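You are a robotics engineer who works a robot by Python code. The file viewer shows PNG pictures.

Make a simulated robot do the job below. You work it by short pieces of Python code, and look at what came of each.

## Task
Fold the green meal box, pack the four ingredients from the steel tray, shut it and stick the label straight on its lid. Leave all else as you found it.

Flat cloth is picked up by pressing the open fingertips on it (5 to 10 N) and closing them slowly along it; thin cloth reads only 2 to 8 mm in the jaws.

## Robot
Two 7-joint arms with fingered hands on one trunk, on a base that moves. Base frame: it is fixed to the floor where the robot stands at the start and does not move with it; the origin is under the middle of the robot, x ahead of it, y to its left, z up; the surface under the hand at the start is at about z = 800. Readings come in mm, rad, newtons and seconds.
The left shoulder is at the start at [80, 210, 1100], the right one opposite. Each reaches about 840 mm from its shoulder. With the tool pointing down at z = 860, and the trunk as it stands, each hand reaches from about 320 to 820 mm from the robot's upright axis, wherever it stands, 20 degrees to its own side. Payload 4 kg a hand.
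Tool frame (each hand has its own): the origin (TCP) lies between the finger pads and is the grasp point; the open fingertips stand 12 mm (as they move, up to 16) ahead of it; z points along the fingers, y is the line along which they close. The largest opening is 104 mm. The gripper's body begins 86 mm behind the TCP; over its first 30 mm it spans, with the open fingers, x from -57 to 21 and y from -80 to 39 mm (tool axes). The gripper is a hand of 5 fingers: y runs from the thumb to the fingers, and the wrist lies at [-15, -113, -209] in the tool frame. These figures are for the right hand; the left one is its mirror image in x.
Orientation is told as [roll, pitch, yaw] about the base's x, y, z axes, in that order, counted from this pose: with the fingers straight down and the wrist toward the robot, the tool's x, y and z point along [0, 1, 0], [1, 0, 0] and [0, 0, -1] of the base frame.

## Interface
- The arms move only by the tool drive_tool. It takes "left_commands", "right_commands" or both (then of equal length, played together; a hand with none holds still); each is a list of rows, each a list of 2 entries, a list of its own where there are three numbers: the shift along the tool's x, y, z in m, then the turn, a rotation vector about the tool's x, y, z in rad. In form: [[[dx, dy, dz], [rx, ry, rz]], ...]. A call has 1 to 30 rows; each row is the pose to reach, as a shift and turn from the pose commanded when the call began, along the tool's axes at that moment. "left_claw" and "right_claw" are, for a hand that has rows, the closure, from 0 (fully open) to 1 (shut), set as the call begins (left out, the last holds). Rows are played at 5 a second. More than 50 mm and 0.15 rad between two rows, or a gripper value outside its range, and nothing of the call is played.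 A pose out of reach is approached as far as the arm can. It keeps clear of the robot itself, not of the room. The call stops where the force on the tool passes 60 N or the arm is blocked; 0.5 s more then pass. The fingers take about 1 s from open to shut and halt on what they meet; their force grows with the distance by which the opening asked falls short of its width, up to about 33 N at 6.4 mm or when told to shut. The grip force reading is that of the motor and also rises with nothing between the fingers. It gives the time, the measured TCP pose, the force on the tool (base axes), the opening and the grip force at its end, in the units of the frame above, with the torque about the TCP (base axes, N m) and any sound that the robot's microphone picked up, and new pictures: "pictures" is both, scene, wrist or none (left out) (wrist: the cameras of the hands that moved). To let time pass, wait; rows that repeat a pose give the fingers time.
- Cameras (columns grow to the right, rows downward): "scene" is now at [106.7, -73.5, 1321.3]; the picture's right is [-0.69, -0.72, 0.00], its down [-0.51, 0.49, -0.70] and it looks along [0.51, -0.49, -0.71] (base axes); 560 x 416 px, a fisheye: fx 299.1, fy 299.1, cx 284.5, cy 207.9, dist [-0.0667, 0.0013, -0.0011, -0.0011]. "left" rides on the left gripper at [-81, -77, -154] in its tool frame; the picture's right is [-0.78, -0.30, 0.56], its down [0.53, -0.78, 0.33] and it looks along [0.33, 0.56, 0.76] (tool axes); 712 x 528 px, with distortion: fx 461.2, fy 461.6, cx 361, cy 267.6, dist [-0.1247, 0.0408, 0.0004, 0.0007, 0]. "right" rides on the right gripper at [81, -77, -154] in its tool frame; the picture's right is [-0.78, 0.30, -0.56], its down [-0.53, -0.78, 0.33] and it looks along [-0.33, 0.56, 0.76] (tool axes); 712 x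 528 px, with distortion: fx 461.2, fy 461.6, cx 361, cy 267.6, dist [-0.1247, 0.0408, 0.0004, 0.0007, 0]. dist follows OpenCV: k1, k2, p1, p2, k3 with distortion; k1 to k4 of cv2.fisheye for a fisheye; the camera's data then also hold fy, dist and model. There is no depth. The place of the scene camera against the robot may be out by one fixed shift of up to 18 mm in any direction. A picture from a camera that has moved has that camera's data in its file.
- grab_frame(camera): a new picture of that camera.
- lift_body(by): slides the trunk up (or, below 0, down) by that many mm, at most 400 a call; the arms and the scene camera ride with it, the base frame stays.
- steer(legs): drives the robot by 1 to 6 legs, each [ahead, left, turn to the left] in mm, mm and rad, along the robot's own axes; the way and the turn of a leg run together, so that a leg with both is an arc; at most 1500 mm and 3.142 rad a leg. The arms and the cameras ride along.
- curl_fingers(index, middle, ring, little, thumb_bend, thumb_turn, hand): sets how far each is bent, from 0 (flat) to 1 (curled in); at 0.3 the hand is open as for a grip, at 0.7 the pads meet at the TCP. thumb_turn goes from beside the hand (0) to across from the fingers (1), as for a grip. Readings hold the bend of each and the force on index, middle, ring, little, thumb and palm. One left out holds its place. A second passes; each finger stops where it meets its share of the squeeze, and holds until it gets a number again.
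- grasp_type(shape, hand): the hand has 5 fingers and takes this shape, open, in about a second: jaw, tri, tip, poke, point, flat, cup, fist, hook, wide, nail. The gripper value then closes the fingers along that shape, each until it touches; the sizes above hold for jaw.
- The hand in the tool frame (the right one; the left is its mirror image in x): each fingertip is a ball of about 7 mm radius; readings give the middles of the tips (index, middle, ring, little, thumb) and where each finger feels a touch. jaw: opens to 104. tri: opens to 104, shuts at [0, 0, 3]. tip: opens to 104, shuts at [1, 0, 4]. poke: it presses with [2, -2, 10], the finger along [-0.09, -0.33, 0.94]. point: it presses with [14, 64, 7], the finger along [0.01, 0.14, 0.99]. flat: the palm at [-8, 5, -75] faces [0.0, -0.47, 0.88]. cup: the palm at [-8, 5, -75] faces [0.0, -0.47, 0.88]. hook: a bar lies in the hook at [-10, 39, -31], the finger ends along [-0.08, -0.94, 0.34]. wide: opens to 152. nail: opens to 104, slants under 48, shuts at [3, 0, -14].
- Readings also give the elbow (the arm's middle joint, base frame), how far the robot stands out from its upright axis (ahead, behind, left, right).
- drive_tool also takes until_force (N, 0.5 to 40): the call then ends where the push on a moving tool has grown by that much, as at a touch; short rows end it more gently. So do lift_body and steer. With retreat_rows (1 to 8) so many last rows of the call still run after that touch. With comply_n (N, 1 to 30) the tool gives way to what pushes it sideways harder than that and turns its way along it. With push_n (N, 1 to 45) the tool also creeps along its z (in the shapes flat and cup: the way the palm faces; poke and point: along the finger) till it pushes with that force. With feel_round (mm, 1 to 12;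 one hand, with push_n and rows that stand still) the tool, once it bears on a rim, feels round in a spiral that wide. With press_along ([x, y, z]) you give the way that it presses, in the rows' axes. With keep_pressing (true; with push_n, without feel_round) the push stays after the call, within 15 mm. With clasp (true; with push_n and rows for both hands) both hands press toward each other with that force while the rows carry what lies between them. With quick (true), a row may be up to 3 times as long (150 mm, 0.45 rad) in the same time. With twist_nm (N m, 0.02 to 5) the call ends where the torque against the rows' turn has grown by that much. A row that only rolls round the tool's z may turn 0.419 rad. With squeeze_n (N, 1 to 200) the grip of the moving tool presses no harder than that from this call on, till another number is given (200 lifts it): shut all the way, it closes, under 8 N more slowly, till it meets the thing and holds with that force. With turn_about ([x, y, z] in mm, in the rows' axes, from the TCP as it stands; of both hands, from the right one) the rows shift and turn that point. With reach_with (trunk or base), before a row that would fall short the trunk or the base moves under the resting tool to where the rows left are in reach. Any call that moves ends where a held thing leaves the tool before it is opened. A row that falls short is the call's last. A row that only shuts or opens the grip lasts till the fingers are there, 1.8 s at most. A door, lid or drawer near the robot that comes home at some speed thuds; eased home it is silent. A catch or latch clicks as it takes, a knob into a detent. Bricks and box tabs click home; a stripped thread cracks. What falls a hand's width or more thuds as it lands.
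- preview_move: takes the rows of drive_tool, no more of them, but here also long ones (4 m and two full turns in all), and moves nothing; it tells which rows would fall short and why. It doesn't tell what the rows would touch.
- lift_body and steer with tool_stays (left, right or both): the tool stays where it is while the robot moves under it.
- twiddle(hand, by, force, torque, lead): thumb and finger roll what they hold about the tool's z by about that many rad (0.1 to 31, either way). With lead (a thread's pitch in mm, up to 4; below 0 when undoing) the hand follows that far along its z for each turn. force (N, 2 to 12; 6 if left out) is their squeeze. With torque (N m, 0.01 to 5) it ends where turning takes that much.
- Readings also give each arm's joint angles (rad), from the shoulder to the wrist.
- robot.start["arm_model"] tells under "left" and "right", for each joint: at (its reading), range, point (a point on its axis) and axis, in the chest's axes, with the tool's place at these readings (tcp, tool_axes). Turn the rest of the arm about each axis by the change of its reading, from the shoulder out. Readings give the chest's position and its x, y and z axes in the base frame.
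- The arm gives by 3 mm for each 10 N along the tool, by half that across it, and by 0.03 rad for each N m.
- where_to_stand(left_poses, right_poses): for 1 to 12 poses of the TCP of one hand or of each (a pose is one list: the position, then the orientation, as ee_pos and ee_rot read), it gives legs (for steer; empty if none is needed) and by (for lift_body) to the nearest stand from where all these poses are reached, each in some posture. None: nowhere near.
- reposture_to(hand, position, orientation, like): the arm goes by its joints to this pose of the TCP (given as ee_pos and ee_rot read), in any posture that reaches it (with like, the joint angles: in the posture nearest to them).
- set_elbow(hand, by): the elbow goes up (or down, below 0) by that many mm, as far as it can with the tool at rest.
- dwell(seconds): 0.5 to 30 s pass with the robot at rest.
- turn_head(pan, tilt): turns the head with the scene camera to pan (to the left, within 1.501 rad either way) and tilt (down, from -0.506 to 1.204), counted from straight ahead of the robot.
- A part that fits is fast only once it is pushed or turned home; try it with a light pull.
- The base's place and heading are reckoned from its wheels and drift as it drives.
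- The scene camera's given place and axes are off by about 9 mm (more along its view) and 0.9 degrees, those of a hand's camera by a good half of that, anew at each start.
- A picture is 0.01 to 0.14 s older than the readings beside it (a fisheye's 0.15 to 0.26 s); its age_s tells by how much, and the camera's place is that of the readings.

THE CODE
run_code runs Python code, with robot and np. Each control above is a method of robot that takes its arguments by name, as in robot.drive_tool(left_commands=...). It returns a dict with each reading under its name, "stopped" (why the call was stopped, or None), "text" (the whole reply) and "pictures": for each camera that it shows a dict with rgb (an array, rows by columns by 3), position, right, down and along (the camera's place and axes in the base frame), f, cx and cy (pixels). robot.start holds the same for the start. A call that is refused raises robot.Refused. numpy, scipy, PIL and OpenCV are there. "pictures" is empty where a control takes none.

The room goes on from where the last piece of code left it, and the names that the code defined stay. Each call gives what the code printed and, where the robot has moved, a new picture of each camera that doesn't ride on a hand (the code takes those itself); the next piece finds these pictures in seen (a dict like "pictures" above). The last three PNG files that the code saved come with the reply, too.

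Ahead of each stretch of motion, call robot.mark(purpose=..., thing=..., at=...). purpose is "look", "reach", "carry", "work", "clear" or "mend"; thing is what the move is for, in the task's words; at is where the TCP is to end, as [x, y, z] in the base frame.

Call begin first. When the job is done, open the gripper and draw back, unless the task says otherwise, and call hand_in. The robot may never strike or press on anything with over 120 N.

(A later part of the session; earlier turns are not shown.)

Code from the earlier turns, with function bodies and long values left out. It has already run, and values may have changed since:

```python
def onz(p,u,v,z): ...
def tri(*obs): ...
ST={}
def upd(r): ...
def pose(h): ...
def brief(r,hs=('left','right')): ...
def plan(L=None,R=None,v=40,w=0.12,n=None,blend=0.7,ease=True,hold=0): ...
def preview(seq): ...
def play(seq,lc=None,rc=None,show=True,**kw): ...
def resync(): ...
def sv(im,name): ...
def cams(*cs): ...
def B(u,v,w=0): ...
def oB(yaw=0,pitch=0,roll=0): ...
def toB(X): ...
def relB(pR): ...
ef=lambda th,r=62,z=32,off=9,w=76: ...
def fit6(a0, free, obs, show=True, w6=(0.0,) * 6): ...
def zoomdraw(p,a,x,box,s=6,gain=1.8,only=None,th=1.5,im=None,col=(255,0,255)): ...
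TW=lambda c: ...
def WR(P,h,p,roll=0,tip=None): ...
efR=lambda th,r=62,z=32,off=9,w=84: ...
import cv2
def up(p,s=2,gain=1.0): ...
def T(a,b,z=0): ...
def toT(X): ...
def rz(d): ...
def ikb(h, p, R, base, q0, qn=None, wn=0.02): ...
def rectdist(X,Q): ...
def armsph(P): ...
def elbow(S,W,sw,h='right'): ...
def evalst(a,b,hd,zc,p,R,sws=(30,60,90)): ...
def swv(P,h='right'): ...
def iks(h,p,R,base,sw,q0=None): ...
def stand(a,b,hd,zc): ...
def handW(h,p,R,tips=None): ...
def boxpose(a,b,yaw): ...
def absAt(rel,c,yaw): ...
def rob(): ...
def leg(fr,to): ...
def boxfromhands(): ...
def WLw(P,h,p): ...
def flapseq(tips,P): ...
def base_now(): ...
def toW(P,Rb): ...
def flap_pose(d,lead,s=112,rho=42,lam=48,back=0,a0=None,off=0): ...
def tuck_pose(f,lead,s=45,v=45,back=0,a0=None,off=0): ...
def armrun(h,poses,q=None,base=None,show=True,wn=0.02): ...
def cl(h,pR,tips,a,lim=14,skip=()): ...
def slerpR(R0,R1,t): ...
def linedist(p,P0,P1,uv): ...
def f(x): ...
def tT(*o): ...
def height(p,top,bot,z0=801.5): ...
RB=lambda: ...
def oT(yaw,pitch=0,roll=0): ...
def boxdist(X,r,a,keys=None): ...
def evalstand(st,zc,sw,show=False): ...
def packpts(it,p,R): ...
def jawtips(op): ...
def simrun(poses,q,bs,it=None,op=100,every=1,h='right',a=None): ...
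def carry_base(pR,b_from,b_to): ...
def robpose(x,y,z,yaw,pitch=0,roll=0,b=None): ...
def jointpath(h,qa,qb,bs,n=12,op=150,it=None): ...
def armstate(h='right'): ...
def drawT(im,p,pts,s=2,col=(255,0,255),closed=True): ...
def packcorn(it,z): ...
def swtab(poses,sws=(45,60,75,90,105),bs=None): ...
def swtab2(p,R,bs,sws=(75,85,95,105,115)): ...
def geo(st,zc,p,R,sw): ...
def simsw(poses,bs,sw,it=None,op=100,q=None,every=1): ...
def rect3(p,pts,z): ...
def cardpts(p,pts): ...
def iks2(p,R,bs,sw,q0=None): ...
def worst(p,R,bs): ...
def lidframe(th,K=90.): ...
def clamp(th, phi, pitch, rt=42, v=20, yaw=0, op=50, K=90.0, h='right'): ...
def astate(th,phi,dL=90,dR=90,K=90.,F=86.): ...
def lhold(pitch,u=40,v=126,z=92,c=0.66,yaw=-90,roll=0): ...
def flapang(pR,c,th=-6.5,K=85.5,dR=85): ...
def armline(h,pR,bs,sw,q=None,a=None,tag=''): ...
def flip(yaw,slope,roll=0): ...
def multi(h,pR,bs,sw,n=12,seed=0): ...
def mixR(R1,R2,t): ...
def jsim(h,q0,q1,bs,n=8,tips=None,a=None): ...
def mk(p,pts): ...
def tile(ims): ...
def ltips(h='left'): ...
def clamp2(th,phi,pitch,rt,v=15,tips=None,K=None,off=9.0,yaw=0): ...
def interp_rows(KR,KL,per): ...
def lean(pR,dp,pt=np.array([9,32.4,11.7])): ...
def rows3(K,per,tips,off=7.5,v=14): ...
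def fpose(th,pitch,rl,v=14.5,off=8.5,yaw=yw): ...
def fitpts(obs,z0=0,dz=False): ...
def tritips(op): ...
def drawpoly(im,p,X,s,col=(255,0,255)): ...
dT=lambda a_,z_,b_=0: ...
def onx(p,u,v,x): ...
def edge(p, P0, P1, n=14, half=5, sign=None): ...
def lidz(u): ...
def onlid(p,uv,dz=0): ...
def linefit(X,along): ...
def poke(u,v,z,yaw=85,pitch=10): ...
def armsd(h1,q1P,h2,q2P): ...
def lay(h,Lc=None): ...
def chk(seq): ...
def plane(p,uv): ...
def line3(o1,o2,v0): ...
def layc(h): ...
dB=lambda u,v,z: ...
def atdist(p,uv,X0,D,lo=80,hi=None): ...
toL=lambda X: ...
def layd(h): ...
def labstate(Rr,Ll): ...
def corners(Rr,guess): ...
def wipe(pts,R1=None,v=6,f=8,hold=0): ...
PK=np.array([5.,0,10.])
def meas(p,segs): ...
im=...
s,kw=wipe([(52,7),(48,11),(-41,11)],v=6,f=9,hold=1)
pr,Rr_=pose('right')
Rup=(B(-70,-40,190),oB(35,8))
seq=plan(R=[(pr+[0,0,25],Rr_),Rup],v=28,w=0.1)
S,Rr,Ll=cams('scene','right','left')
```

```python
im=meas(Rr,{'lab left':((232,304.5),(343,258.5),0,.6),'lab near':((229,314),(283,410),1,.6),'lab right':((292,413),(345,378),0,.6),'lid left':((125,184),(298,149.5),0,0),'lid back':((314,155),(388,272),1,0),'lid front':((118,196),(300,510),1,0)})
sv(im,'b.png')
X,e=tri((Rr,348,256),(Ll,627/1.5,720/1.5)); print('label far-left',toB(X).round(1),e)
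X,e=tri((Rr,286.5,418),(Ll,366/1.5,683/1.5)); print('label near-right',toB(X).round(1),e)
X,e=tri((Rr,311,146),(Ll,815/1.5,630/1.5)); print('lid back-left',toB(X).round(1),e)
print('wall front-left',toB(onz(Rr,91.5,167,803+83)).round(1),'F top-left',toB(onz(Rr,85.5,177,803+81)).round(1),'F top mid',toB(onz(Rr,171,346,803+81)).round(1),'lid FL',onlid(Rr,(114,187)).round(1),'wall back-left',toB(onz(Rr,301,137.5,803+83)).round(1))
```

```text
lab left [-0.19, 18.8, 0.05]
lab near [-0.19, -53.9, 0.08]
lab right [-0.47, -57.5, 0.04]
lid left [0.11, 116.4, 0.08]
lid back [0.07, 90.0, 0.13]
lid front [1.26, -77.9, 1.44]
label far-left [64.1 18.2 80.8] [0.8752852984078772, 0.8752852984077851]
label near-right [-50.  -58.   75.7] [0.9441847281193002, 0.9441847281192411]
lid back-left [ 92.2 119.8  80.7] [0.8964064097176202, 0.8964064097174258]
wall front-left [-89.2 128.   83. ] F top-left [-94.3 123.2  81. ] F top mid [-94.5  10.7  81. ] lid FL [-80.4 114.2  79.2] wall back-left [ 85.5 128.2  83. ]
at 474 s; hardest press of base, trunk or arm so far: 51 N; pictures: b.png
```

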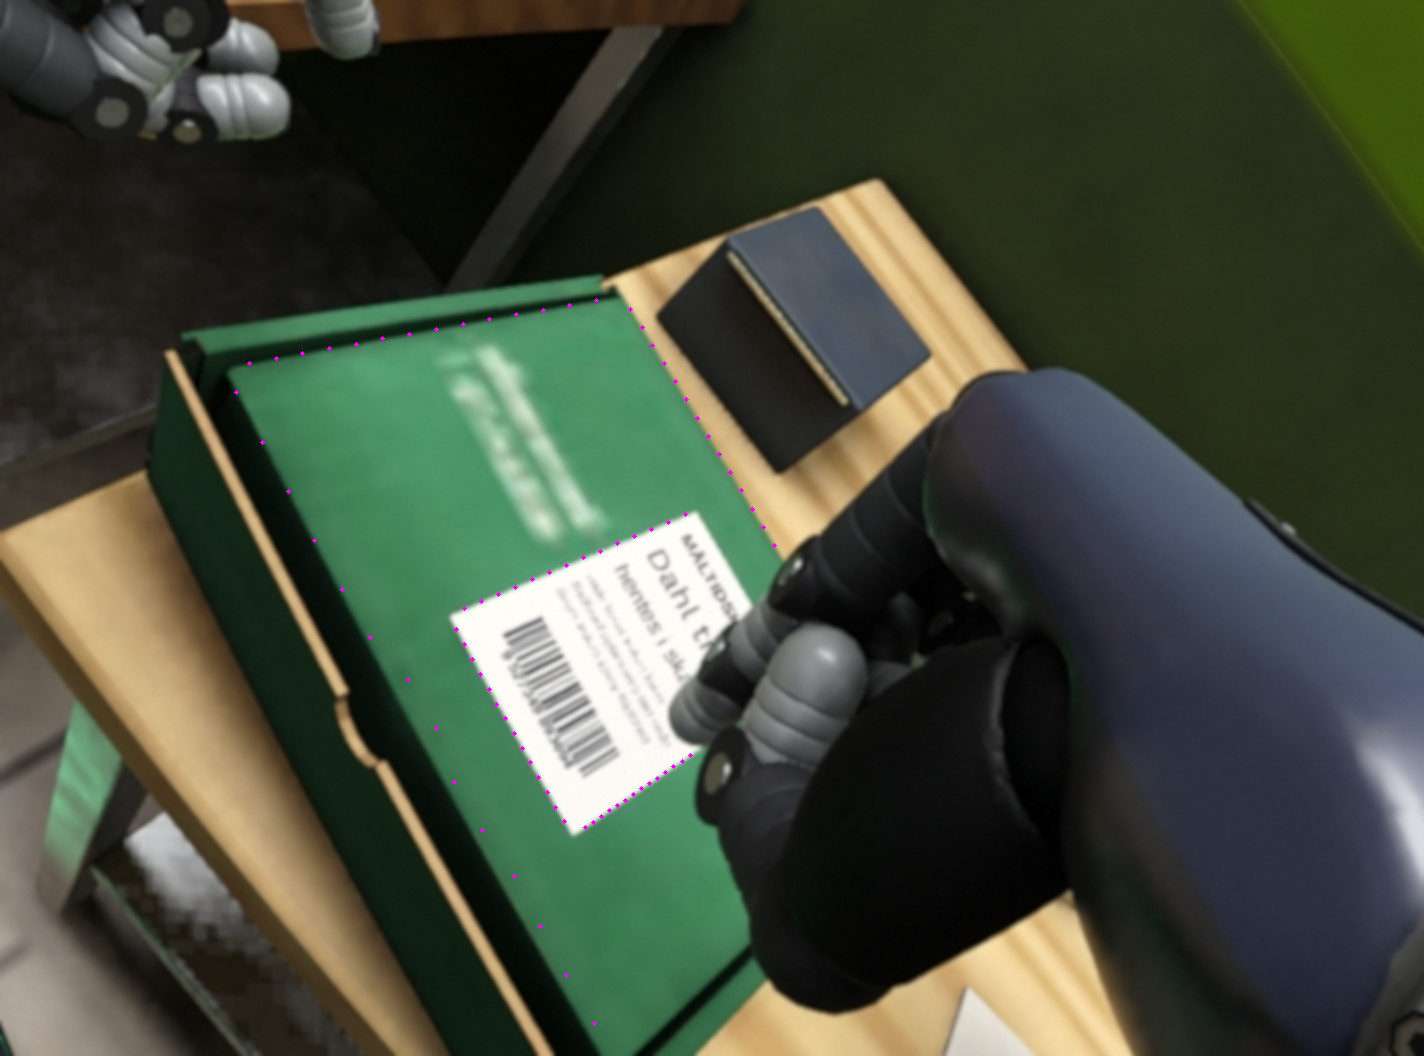

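```python
bn=base_now(); back=rz(bn[2])@np.array([-160,0,0])
robot.mark(purpose='clear',thing='meal box',at=[float(x) for x in pose('right')[0]+back])
r=upd(robot.grasp_type(shape='jaw',hand='right')); r=upd(robot.grasp_type(shape='jaw',hand='left'))
r=upd(robot.steer(legs=[[-160,0,0]])); resync(); brief(r); print(rob())
S,Rr,Ll=cams('scene','right','left')
sv(up(S,2),'a.png'); sv(up(Rr,1.5),'b.png'); sv(up(Ll,1.5),'c.png')
```

```text
t 476.9 stopped None
  left p [512.9 697.1 979.1] rpy° [ -0.2  54.5 141.1] F [-0.6, -0.2, 0.6] T [-0.03, -0.03, 0.02] open 97.9 ff [0.1, 0.0, 0.1, 0.0, 0.1, 0.0] elb [482.3, 1031.3, 1278.5]
  right p [437.5 521.  989.9] rpy° [-0.5 -7.8 10.9] F [-1.1, -0.6, -0.2] T [-0.02, -0.06, 0.0] open 103.2 ff [0.0, 0.1, 0.0, 0.0, 0.0, 0.0] elb [45.1, 422.9, 1042.0]
  | hardest press of base, trunk or arm so far: 51 N
[-487.38  570.8   -12.7 ]
at 477 s; hardest press of base, trunk or arm so far: 51 N; pictures: scene, a.png, b.png, c.png
```

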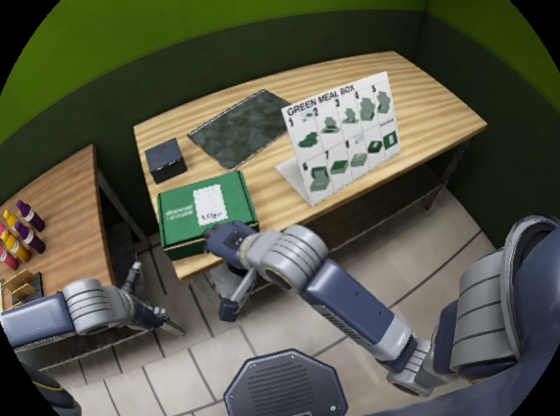

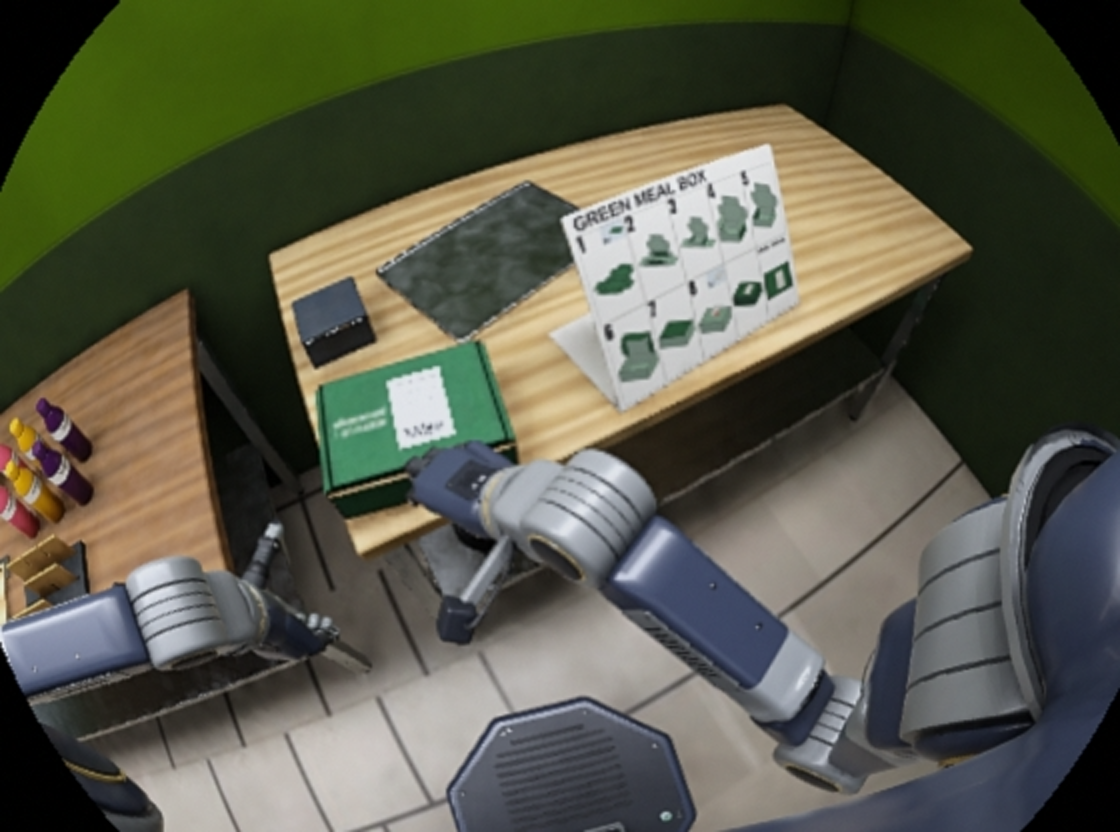

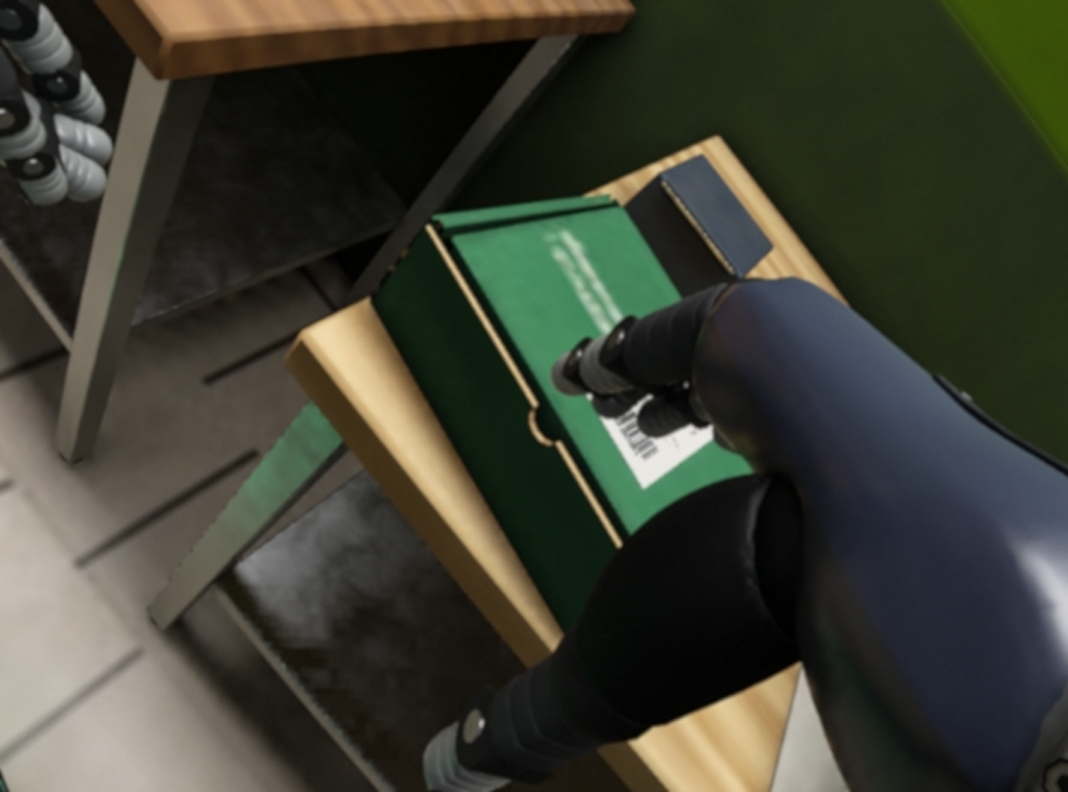

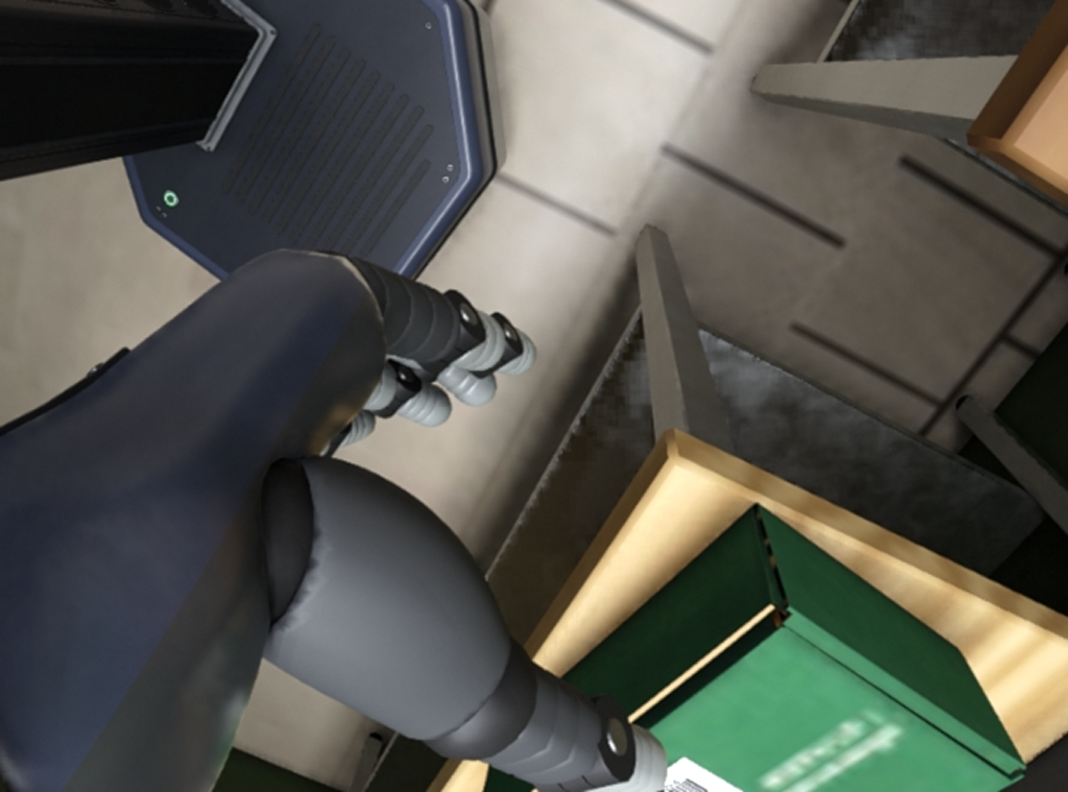

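Request:
hand_in()

```text
Handed in.
```

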